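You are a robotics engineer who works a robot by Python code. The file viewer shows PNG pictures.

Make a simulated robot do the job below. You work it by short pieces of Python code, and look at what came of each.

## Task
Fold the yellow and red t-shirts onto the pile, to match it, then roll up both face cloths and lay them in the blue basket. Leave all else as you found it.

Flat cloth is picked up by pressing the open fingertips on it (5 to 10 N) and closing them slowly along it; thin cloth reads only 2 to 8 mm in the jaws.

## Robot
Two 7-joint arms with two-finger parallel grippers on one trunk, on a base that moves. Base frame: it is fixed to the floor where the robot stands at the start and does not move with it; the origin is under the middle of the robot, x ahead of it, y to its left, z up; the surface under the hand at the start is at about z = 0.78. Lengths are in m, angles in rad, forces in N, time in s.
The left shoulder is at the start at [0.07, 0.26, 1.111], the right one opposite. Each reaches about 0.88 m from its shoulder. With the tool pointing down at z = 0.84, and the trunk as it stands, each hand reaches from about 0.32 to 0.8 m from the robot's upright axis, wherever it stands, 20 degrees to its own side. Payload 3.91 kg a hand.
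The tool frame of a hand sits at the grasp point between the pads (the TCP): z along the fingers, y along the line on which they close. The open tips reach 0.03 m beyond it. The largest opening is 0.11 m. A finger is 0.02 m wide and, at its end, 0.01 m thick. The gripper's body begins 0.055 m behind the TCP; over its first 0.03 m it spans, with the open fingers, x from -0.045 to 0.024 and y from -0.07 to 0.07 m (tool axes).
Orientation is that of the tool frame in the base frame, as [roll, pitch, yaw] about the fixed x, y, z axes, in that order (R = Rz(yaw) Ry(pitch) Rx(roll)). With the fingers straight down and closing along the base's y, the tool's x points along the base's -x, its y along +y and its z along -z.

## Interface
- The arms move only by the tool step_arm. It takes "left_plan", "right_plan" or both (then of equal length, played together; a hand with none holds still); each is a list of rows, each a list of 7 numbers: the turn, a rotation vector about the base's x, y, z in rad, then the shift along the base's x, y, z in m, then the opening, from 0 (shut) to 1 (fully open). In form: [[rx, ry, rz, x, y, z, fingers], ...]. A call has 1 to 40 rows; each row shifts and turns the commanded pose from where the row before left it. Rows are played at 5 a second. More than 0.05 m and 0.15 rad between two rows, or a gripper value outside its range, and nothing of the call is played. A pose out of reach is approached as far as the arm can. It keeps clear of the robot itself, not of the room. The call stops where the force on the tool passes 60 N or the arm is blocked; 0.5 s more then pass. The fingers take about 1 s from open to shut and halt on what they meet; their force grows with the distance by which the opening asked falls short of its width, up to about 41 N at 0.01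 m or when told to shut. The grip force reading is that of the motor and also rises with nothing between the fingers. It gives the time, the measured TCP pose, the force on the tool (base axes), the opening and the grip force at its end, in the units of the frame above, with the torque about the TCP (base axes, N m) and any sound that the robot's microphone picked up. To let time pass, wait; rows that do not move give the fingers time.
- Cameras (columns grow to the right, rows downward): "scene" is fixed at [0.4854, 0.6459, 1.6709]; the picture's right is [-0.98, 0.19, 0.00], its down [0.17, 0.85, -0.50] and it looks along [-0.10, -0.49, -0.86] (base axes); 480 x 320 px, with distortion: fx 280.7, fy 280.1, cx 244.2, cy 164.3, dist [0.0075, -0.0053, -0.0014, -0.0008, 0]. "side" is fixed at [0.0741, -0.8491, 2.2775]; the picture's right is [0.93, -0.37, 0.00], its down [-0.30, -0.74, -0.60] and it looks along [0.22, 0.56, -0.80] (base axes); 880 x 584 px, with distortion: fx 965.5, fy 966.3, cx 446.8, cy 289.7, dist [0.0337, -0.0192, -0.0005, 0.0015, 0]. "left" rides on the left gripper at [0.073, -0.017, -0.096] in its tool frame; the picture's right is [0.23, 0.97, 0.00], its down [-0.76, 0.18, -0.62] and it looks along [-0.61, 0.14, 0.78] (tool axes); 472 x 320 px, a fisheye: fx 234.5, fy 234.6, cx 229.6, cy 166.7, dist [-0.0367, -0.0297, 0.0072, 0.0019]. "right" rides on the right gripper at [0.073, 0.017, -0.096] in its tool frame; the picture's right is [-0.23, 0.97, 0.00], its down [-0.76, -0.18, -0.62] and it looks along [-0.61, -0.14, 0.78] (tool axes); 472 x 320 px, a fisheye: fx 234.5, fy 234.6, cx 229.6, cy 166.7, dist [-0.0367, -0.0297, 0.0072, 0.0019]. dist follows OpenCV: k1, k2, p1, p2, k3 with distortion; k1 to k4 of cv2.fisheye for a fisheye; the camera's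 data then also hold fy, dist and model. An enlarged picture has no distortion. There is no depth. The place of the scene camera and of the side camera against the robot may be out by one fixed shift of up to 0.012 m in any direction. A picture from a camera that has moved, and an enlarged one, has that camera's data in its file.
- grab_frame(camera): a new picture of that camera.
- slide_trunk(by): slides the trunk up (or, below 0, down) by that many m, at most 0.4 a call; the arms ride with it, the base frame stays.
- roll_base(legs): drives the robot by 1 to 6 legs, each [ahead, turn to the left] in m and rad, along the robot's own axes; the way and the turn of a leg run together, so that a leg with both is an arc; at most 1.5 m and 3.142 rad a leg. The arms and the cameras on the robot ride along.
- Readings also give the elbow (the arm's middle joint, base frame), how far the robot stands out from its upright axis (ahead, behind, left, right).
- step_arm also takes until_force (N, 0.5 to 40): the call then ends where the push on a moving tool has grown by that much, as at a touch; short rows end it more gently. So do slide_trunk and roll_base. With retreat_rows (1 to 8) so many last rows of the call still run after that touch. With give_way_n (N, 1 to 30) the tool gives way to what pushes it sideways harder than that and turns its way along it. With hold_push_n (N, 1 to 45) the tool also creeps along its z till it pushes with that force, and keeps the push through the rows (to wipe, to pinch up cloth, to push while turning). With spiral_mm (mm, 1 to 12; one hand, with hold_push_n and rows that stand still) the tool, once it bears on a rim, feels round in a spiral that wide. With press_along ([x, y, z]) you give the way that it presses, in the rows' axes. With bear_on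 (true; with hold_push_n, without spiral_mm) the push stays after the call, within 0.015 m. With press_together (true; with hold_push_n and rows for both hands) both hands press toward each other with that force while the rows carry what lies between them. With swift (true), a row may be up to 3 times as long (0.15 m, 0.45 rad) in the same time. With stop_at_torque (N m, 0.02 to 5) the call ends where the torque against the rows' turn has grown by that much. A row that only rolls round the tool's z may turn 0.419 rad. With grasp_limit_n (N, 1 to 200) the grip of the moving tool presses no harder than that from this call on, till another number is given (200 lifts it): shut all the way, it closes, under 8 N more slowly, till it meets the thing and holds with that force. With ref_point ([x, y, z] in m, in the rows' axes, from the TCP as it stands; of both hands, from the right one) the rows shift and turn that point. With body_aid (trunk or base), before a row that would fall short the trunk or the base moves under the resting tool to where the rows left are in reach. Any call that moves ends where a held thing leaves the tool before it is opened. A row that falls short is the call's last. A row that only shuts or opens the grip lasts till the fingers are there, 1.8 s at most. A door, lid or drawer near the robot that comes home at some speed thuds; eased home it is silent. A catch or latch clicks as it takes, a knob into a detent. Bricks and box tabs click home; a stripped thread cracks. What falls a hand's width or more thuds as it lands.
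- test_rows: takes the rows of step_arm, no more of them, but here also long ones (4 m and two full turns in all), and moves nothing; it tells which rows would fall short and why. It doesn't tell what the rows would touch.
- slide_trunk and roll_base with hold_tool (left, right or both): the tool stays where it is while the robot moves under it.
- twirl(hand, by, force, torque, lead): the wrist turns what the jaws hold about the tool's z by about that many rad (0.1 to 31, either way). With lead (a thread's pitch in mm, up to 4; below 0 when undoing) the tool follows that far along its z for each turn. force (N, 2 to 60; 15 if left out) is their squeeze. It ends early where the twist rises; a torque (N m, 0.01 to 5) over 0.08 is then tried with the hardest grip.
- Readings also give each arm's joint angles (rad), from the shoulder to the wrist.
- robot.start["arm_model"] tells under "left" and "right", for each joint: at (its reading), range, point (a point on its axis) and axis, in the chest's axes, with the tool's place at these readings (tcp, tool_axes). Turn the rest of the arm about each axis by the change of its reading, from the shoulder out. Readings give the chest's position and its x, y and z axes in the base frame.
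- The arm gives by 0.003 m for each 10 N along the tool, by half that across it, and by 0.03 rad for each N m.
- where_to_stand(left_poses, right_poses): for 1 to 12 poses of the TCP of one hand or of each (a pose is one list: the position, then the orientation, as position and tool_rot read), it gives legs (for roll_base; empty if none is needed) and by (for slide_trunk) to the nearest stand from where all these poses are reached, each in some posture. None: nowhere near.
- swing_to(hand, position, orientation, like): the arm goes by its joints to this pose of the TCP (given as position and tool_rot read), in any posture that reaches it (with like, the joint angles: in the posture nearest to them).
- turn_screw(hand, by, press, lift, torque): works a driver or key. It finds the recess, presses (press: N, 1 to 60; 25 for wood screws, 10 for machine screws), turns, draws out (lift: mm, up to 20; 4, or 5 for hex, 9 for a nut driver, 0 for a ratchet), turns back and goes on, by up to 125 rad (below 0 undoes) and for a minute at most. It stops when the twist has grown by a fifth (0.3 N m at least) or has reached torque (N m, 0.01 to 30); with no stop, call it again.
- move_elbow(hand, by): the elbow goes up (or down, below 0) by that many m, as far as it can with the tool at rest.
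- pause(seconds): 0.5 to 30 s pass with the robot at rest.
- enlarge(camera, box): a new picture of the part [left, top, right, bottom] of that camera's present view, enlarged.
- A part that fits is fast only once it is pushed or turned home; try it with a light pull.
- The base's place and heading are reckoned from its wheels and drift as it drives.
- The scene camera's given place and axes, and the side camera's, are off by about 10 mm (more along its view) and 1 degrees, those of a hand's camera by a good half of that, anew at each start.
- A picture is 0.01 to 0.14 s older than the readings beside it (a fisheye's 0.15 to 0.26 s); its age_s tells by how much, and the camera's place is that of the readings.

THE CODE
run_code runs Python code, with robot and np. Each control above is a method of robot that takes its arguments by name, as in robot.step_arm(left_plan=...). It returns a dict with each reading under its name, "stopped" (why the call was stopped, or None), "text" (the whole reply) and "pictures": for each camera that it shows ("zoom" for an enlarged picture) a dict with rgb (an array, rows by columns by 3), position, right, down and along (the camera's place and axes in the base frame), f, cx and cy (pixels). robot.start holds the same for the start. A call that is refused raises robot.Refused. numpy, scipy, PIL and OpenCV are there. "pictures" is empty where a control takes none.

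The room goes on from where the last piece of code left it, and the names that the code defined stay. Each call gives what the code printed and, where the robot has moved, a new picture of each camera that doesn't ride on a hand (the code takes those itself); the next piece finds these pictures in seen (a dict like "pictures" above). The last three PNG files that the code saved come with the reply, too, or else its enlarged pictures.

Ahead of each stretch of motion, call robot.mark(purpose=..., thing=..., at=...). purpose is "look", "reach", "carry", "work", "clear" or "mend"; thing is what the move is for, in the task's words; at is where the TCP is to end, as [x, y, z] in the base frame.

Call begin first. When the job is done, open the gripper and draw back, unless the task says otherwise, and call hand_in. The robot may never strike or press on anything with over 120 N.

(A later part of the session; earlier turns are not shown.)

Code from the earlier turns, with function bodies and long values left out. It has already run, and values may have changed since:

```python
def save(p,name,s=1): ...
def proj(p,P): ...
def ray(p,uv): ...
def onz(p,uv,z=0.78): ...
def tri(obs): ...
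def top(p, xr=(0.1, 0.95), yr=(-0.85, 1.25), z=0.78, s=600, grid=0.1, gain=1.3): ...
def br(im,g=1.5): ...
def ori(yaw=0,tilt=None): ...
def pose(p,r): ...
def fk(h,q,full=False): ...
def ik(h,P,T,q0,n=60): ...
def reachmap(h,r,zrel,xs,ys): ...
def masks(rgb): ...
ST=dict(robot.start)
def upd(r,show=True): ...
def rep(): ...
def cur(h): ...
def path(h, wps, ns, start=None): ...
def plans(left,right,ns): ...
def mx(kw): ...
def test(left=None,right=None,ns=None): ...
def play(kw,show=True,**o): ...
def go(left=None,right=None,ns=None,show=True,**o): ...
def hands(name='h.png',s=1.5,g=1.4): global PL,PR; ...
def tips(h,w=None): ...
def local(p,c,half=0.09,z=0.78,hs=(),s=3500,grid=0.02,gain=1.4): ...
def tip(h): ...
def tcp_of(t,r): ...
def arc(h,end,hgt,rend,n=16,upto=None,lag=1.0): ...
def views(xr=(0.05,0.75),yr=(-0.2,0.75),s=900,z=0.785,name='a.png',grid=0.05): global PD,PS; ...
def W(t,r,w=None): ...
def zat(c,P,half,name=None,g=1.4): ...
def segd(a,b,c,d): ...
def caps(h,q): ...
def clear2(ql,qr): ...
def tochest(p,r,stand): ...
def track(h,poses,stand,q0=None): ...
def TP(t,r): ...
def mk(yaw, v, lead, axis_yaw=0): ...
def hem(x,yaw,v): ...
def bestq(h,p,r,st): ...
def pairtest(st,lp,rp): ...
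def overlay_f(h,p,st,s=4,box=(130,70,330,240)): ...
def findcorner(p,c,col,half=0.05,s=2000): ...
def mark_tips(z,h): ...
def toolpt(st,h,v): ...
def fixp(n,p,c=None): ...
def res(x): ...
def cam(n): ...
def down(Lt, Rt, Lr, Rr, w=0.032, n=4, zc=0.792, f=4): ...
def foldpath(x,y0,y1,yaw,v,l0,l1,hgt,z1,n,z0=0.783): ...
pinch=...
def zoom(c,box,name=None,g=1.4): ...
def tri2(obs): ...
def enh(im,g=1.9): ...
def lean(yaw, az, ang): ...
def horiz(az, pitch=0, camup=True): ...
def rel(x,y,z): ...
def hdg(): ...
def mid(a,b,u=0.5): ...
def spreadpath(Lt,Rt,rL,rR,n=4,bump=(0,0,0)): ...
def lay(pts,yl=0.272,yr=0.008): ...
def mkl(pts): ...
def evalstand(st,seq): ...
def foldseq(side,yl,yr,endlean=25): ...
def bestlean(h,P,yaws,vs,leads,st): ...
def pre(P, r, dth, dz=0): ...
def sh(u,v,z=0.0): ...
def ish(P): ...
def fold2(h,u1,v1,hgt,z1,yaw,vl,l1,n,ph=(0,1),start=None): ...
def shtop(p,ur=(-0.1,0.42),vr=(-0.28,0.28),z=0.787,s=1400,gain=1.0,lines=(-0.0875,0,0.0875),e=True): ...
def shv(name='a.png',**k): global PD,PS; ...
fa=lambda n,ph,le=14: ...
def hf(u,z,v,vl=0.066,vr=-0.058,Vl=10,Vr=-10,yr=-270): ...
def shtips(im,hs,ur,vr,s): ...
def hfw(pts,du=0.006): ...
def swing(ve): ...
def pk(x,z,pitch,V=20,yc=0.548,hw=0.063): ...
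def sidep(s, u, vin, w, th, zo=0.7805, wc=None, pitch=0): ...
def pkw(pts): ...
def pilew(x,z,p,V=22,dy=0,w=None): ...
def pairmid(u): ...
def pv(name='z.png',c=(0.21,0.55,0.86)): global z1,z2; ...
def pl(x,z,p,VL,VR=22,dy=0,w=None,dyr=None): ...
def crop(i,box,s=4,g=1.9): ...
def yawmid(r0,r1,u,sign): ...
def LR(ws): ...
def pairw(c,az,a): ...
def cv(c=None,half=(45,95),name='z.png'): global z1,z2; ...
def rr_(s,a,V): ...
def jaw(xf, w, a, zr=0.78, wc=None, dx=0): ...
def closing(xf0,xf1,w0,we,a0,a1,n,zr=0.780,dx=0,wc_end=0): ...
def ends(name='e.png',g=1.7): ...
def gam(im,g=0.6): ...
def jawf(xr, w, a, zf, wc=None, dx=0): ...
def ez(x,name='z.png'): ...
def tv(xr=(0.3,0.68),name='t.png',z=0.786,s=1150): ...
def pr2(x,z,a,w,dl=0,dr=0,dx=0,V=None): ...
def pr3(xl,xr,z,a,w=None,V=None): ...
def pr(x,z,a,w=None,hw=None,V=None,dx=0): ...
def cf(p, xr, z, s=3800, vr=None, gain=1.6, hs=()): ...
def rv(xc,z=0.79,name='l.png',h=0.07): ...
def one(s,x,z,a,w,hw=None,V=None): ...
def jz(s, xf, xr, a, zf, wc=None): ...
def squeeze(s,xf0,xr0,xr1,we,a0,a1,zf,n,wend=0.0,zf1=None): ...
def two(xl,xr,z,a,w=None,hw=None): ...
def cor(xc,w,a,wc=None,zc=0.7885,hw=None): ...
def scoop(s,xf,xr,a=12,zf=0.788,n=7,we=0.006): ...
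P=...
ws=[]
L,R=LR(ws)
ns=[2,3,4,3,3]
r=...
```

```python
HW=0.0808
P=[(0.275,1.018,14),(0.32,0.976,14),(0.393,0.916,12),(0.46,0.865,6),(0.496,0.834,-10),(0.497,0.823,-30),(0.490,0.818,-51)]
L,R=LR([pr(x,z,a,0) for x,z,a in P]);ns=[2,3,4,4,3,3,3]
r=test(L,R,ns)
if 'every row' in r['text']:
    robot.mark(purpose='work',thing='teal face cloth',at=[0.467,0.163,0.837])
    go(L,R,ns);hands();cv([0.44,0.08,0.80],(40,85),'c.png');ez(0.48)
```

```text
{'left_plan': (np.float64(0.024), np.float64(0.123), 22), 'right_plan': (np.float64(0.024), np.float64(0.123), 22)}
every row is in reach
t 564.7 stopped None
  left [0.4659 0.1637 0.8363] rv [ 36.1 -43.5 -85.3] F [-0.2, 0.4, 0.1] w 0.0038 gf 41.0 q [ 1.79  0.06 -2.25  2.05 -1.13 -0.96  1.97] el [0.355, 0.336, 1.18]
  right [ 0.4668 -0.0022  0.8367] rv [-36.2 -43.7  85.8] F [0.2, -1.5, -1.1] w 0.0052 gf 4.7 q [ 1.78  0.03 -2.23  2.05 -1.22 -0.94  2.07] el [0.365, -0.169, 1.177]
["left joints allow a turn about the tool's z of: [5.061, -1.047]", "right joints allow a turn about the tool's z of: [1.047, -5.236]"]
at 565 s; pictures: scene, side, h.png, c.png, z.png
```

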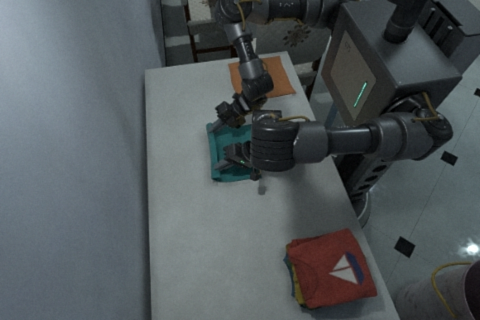

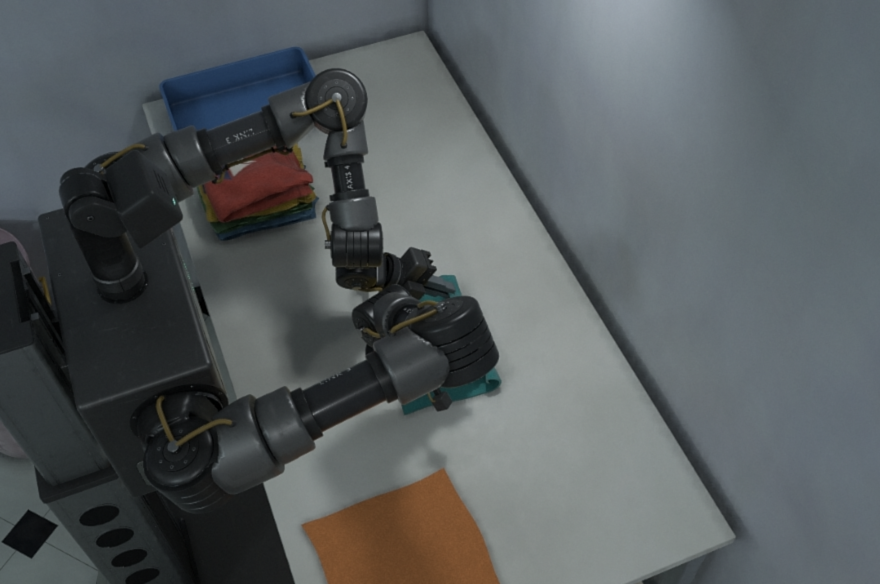

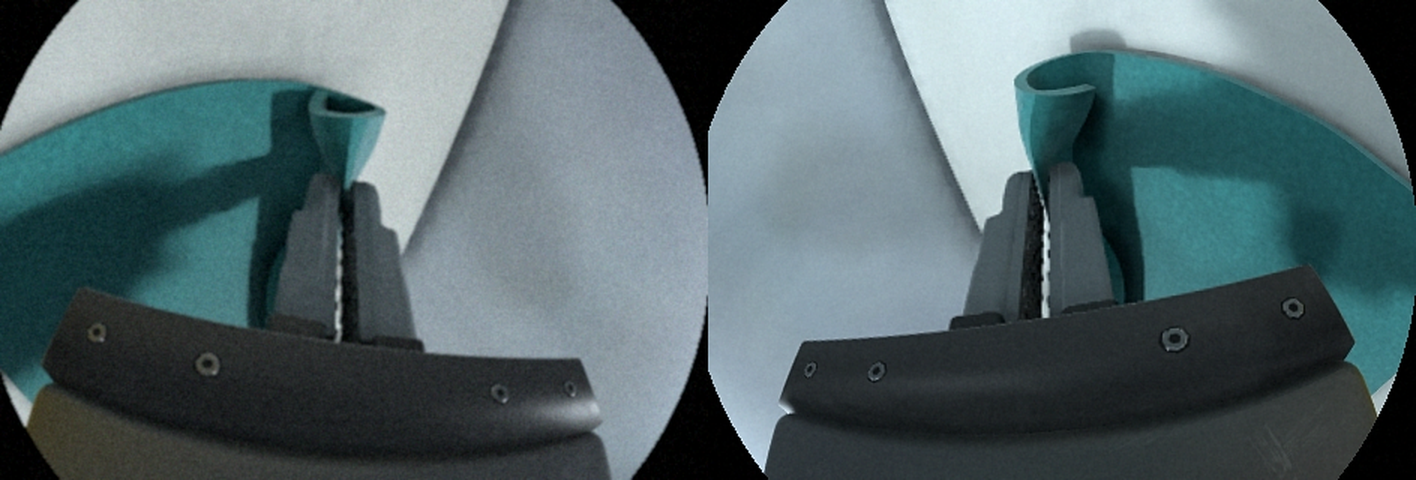

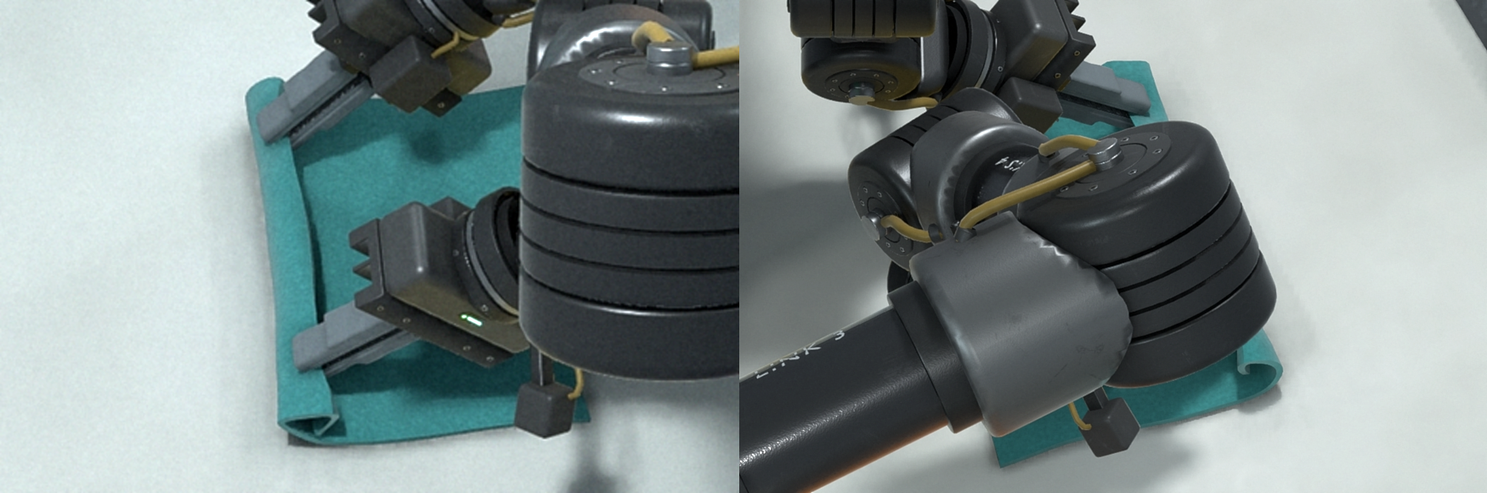

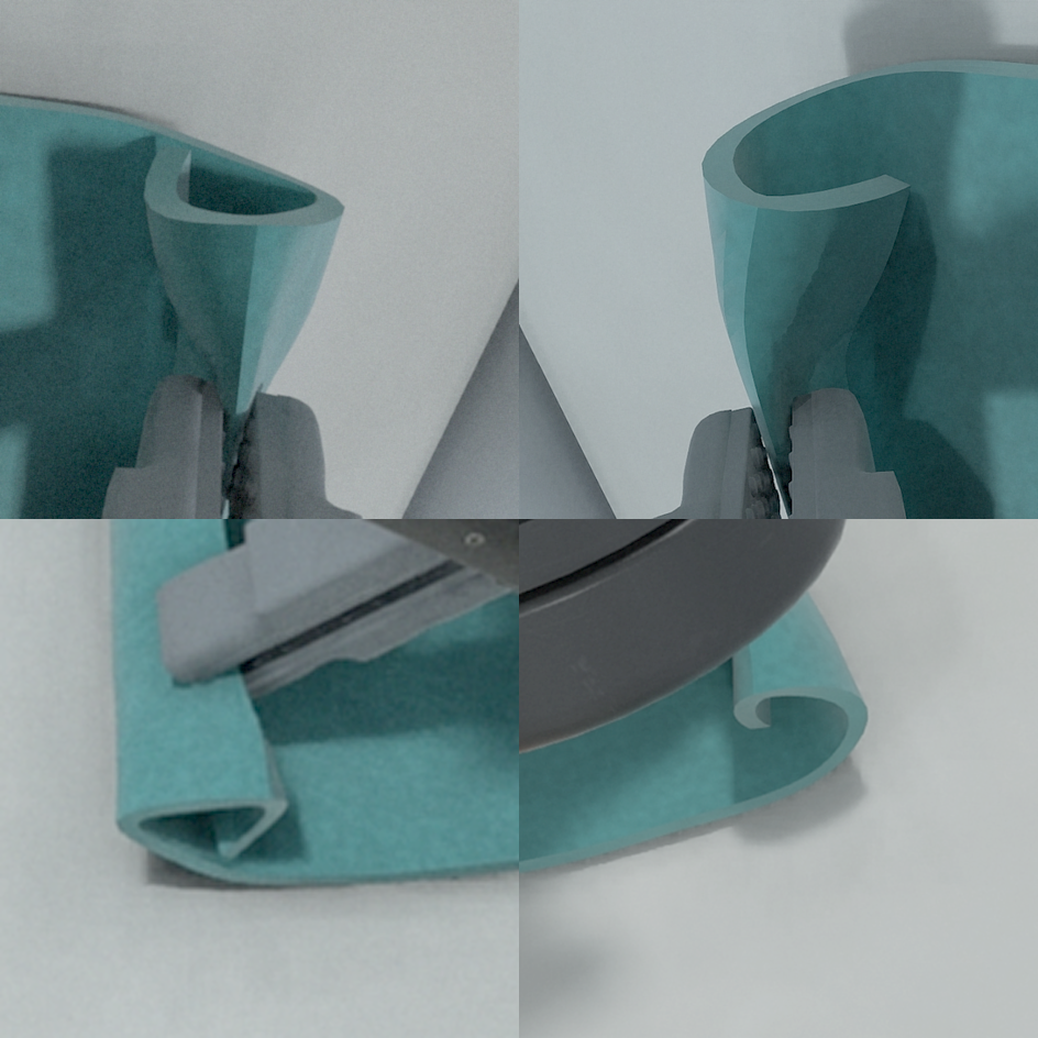

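```python
P=[(0.488,0.809,-51),(0.481,0.802,-52),(0.472,0.7985,-52)]
L,R=LR([pr(x,z,a,0) for x,z,a in P]);ns=[2,2,2]
r=test(L,R,ns)
if 'every row' in r['text']:
    robot.mark(purpose='work',thing='teal face cloth',at=[0.449,0.163,0.817])
    go(L,R,ns);hands();cv([0.45,0.08,0.80],(40,85),'c.png');ez(0.48)
```

```text
{'left_plan': (np.float64(0.0055), np.float64(0.009), 6), 'right_plan': (np.float64(0.0054), np.float64(0.009), 6)}
every row is in reach
t 566.4 stopped None
  left [0.4488 0.1642 0.8166] rv [ 37.3 -44.4 -85.1] F [0.0, 0.2, 0.5] w 0.0038 gf 40.5 q [ 1.73  0.   -2.28  2.07 -1.26 -1.03  2.14] el [0.358, 0.314, 1.158]
  right [ 0.448  -0.0025  0.8171] rv [-37.2 -44.4  85.6] F [0.2, -1.2, -1.1] w 0.0052 gf 5.1 q [ 1.73 -0.06 -2.3   2.07 -1.34 -1.    2.27] el [0.364, -0.138, 1.159]
["left joints allow a turn about the tool's z of: [5.236, -0.873]", "right joints allow a turn about the tool's z of: [0.698, -5.236]"]
at 567 s; pictures: scene, side, h.png, c.png, z.png
```

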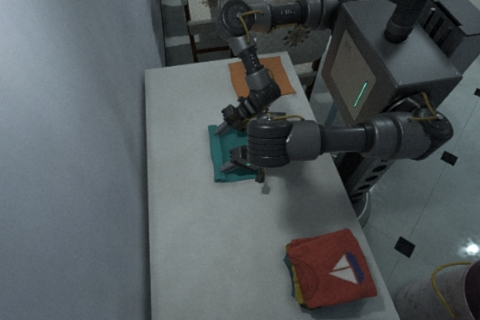

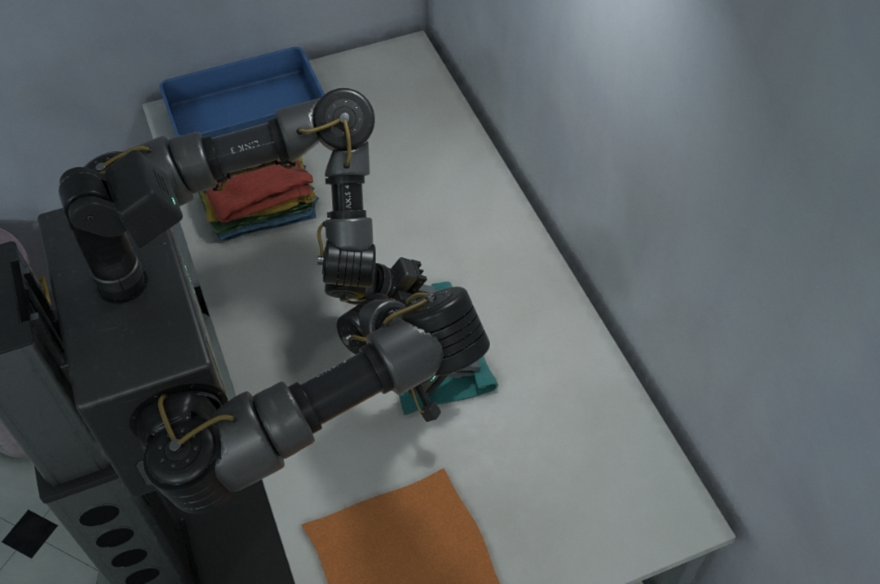

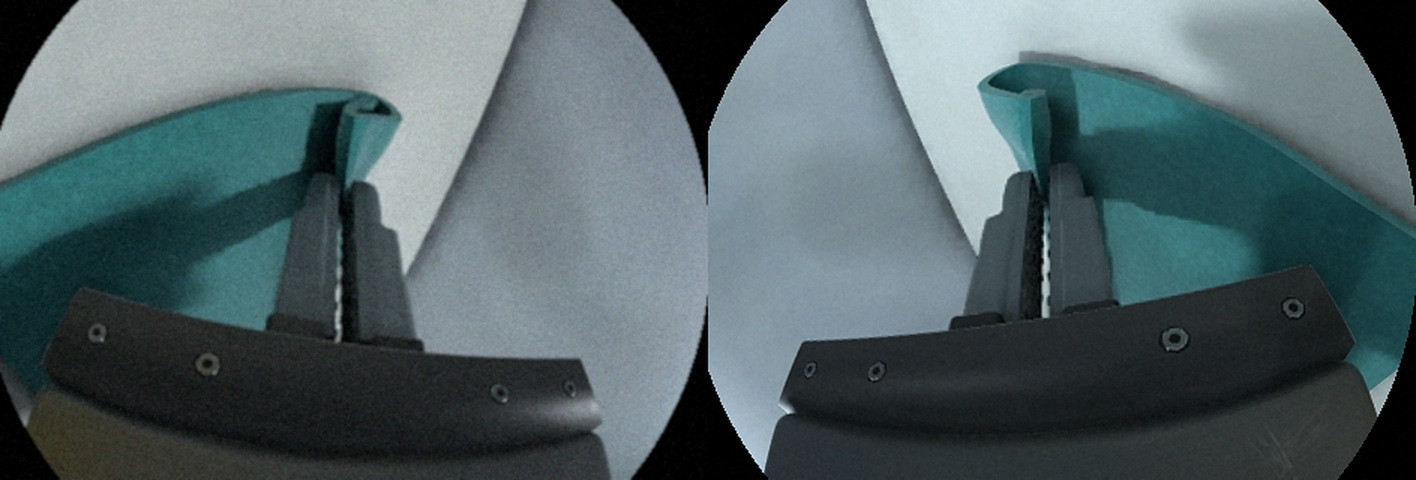

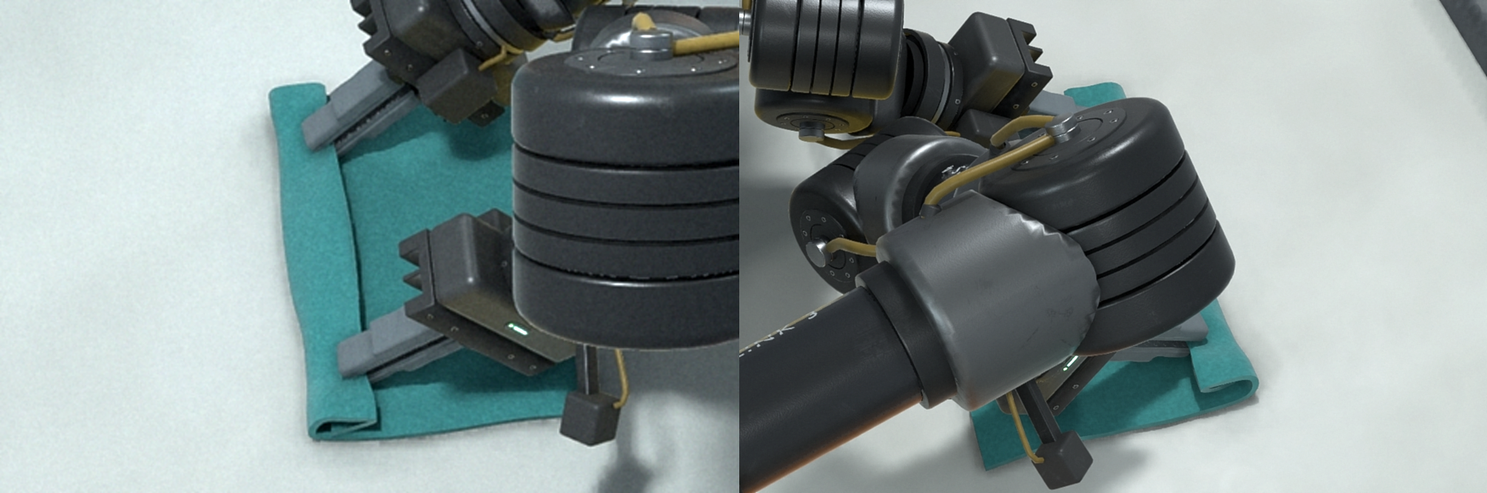

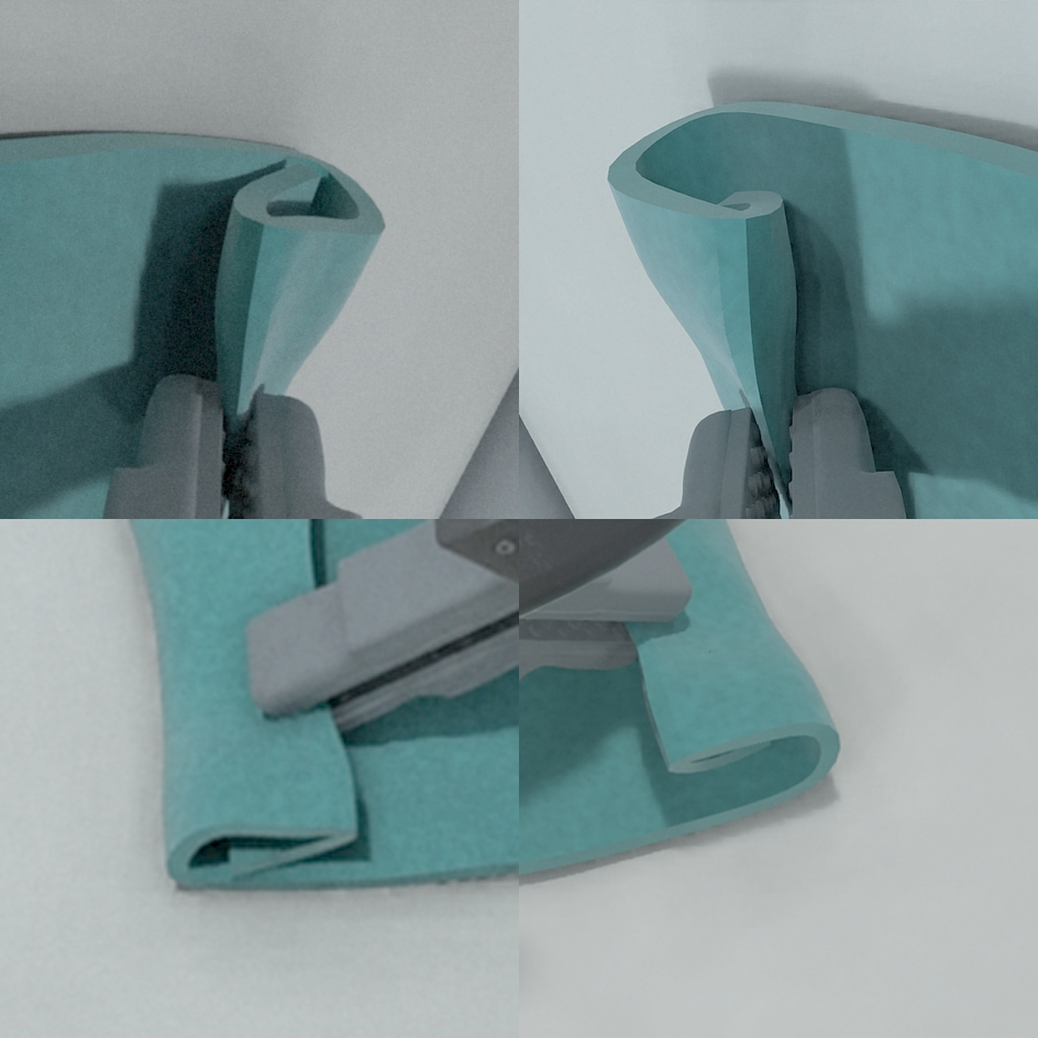

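```python
P=[(0.469,0.7985,-52,0),(0.474,0.8055,-51,0.02),(0.459,0.8065,-50,0.02),(0.456,0.821,-40,0.024),(0.472,0.829,-12,0.028),(0.488,0.82,8,0.028)]
L,R=LR([pr(x,z,a,w,hw=0.0805) for x,z,a,w in P]);ns=[1,3,1,2,4,3]
r=test(L,R,ns)
if 'every row' in r['text']:
    robot.mark(purpose='reach',thing='teal face cloth',at=[0.492,0.161,0.85])
    go(L,R,ns);hands();rv(0.43,0.79,h=0.1);ez(0.48)
```

```text
{'left_plan': (np.float64(0.0147), np.float64(0.123), 14), 'right_plan': (np.float64(0.0147), np.float64(0.123), 14)}
every row is in reach
t 569.8 stopped None
  left [0.4925 0.1617 0.85  ] rv [ -6.4   6.4 -90.2] F [0.1, 0.6, 0.1] w 0.0272 gf 0.0 q [ 1.8   0.02 -2.12  1.21 -1.19  0.54  1.16] el [0.353, 0.317, 1.189]
  right [4.924e-01 1.000e-04 8.490e-01] rv [ 6.4  6.4 90.1] F [-0.2, 0.4, 0.0] w 0.0274 gf 0.0 q [ 1.81  0.02 -2.15  1.24 -1.15  0.55  1.24] el [0.362, -0.163, 1.193]
["left joints allow a turn about the tool's z of: [4.363, -1.92]", "right joints allow a turn about the tool's z of: [1.92, -4.538]"]
at 570 s; pictures: scene, side, h.png, l.png, z.png
```

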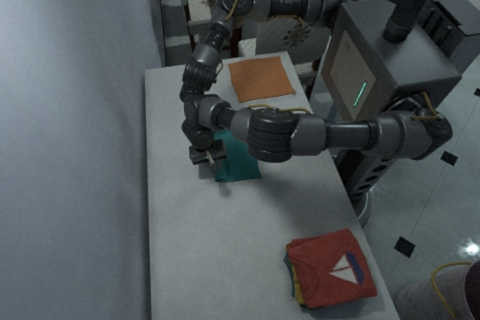

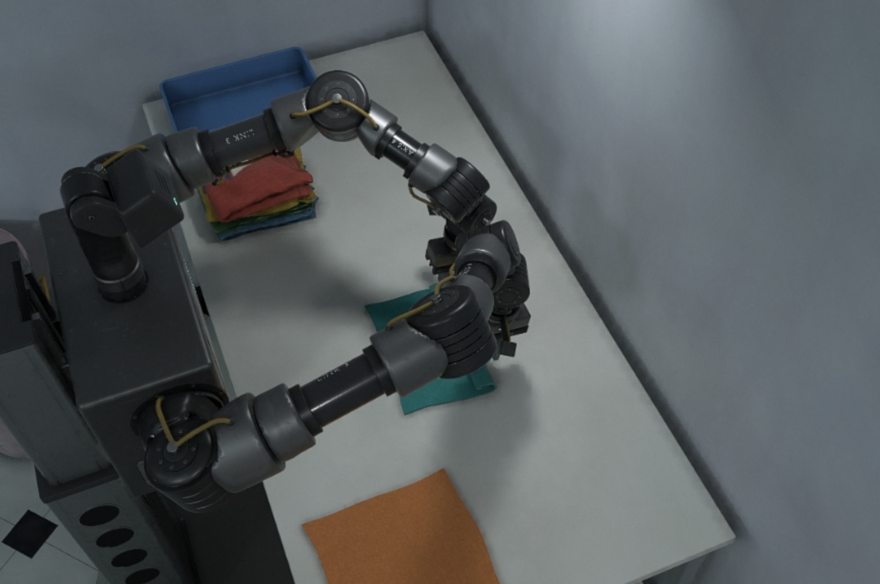

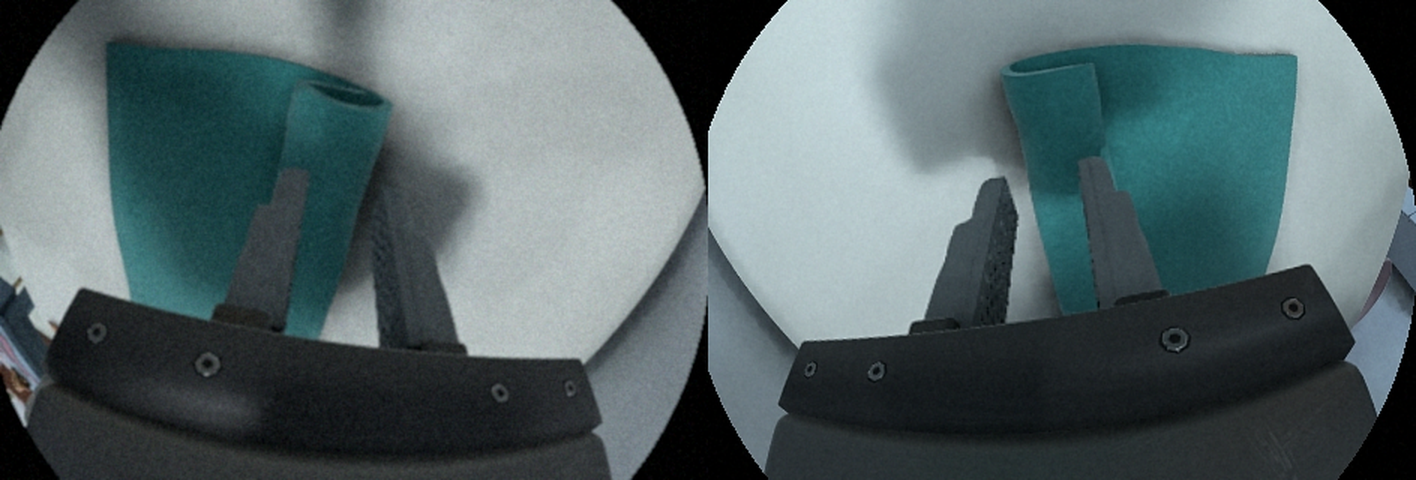

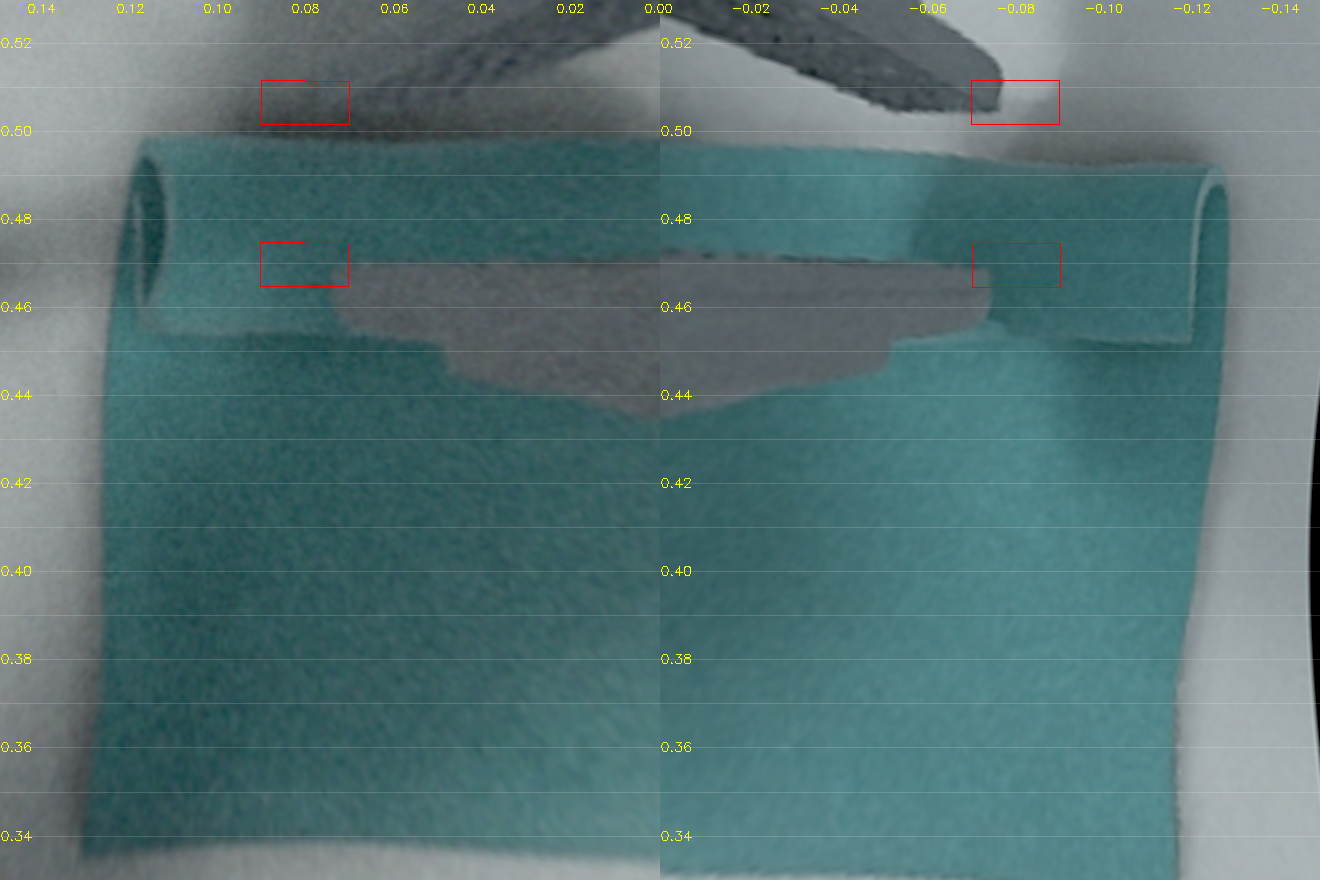

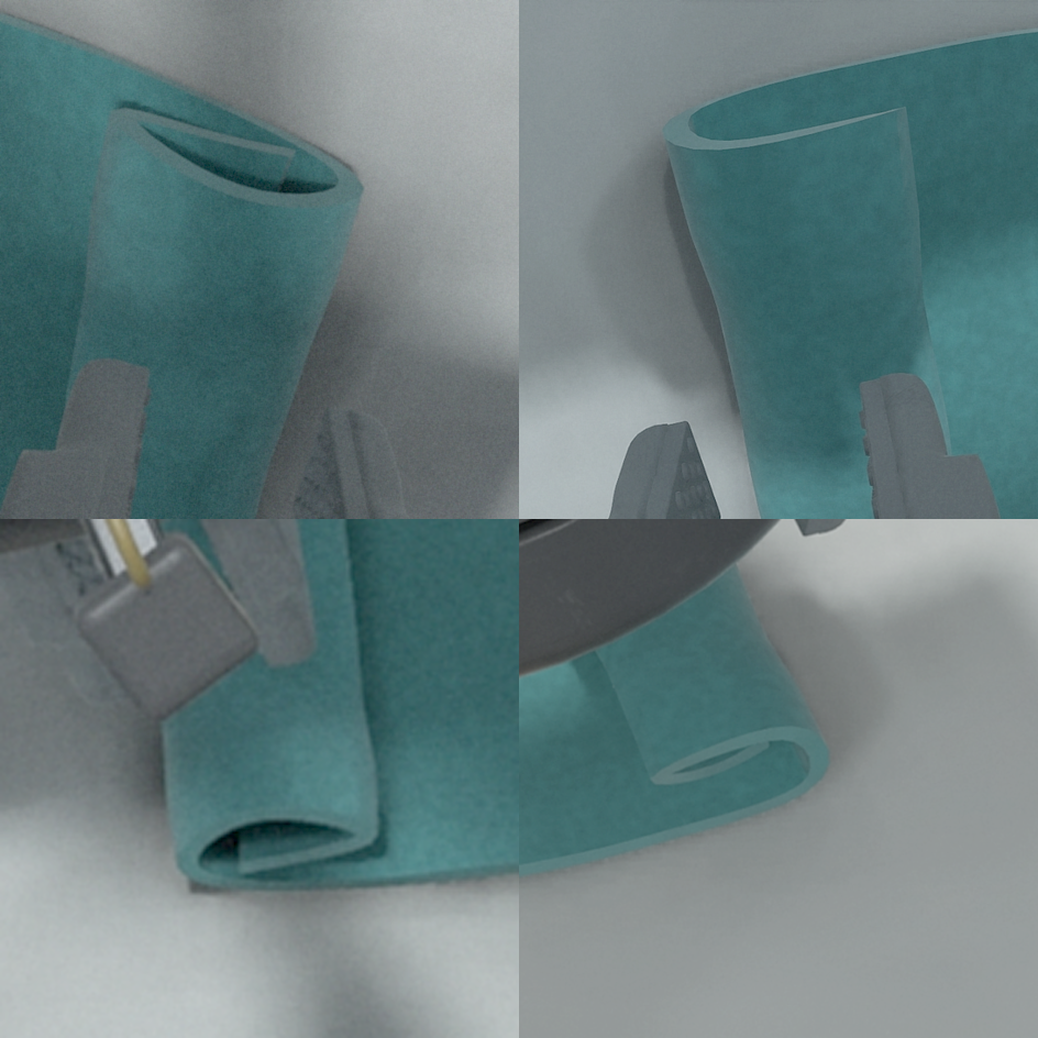

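```python
HW=0.08
ws=[jaw(0.472,0.032,10,0.797,dx=0.002),jaw(0.472,0.031,10,0.7808,dx=0.002)]+closing(0.472,0.4735,0.031,0.007,10,14,8,zr=0.7808,dx=0.002)
L,R=LR(ws);ns=[2,3]+[1]*8
r=test(L,R,ns)
if 'every row' in r['text']:
    robot.mark(purpose='work',thing='teal face cloth',at=[0.486,0.161,0.813])
    go(L,R,ns);hands();rv(0.47,0.79);ez(0.475)
```

```text
{'left_plan': (np.float64(0.0106), np.float64(0.02), 13), 'right_plan': (np.float64(0.0099), np.float64(0.02), 13)}
every row is in reach
t 577.3 stopped None
  left [0.4854 0.159  0.8182] rv [-11.1  10.7 -89.4] F [0.9, -2.9, 10.7] w 0.007 gf 36.0 q [ 1.72 -0.04 -2.18  1.06 -1.2   0.64  1.09] el [0.356, 0.296, 1.158]
  right [0.4827 0.0015 0.8183] rv [10.8 11.  89.1] F [2.2, 1.7, 10.6] w 0.0086 gf 18.6 q [ 1.74 -0.03 -2.19  1.12 -1.16  0.64  1.18] el [0.365, -0.145, 1.164]
["left joints allow a turn about the tool's z of: [4.363, -2.094]", "right joints allow a turn about the tool's z of: [1.92, -4.363]"]
at 577 s; pictures: scene, side, h.png, l.png, z.png
```

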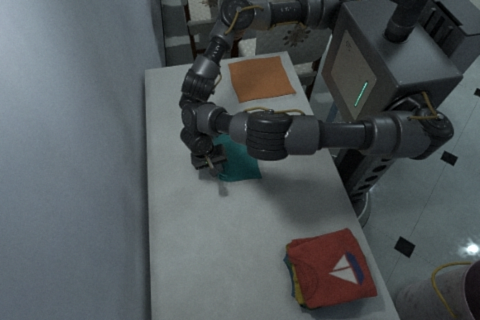

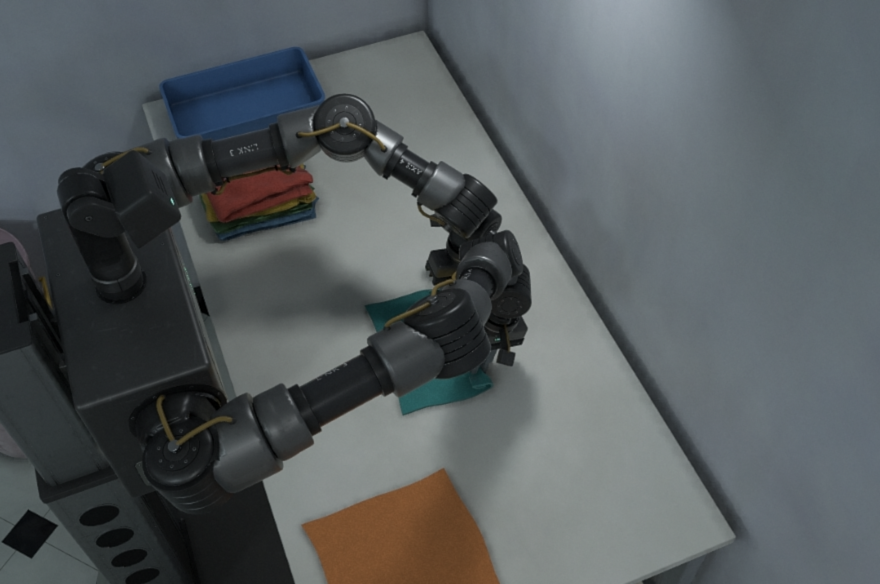

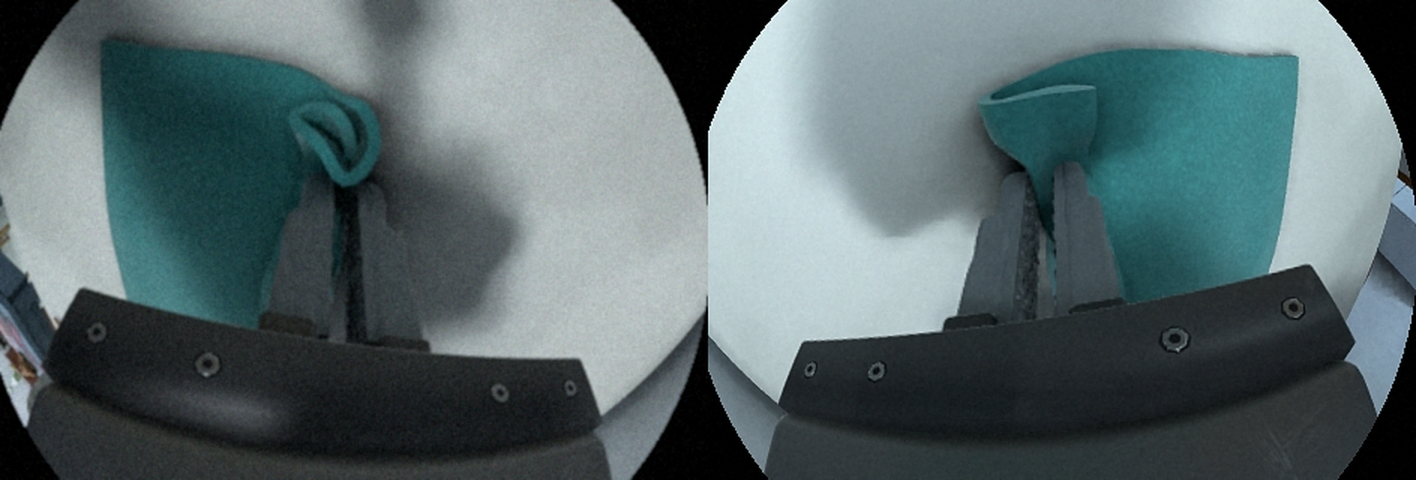

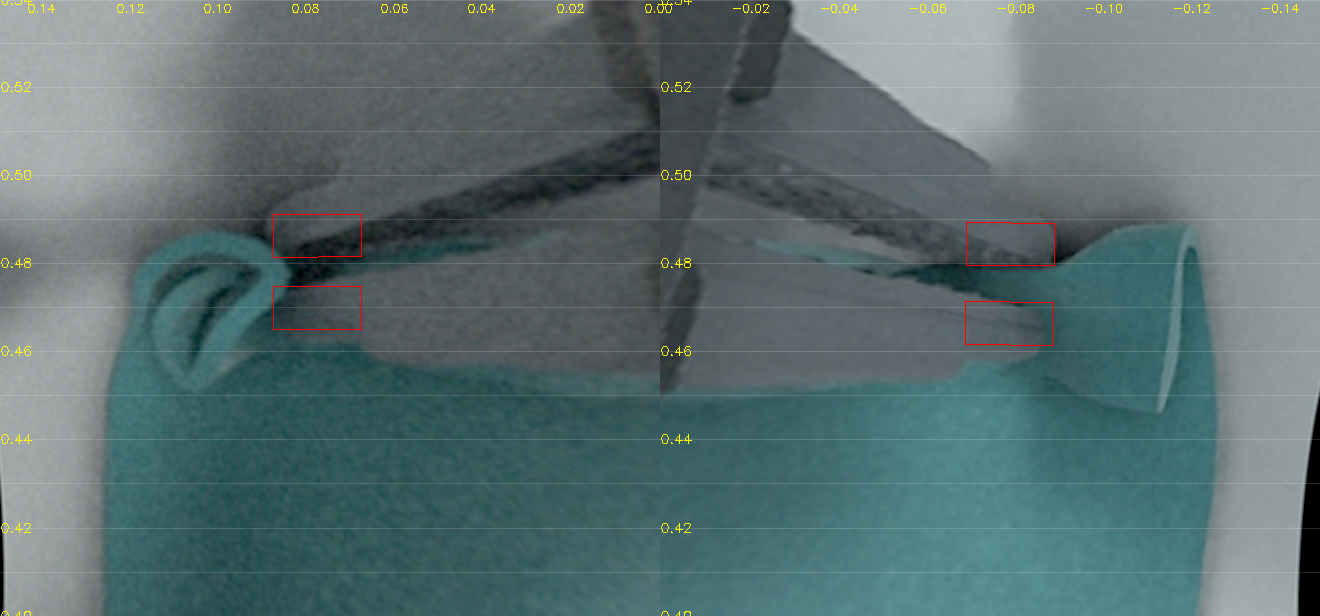

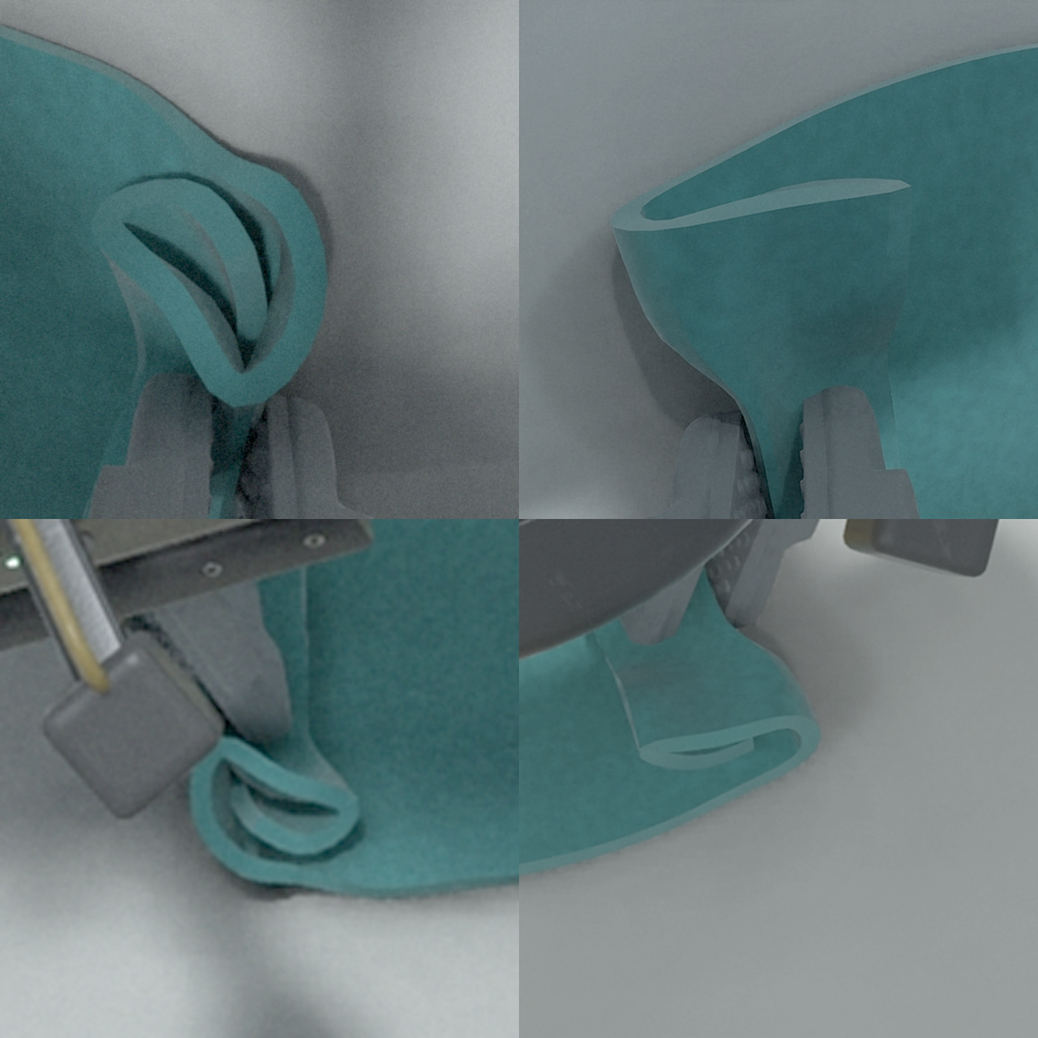

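```python
P=[(0.473,0.801,14),(0.464,0.809,6),(0.457,0.811,-14),(0.451,0.808,-34)]
L,R=LR([pr(x,z,a,0,dx=0.0015) for x,z,a in P]);ns=[2,2,3,3]
r=test(L,R,ns)
if 'every row' in r['text']:
    robot.mark(purpose='work',thing='teal face cloth',at=[0.436,0.161,0.833])
    go(L,R,ns);hands();cv([0.44,0.08,0.80],(40,85),'c.png');ez(0.455)
```

```text
{'left_plan': (np.float64(0.0081), np.float64(0.117), 10), 'right_plan': (np.float64(0.0081), np.float64(0.117), 10)}
every row is in reach
t 579.8 stopped None
  left [0.4365 0.1644 0.828 ] rv [ 23.8 -29.6 -88. ] F [0.0, -1.5, 1.4] w 0.0058 gf 31.5 q [ 1.79  0.15 -2.11  2.05 -1.11 -0.62  1.82] el [0.352, 0.369, 1.184]
  right [ 0.432  -0.0012  0.8286] rv [-23.7 -29.9  88.6] F [1.2, 1.2, -0.8] w 0.0068 gf 10.9 q [ 1.81  0.1  -2.13  2.07 -1.13 -0.62  1.93] el [0.363, -0.195, 1.191]
["left joints allow a turn about the tool's z of: [4.887, -1.222]", "right joints allow a turn about the tool's z of: [1.047, -5.061]"]
at 580 s; pictures: scene, side, h.png, c.png, z.png
```

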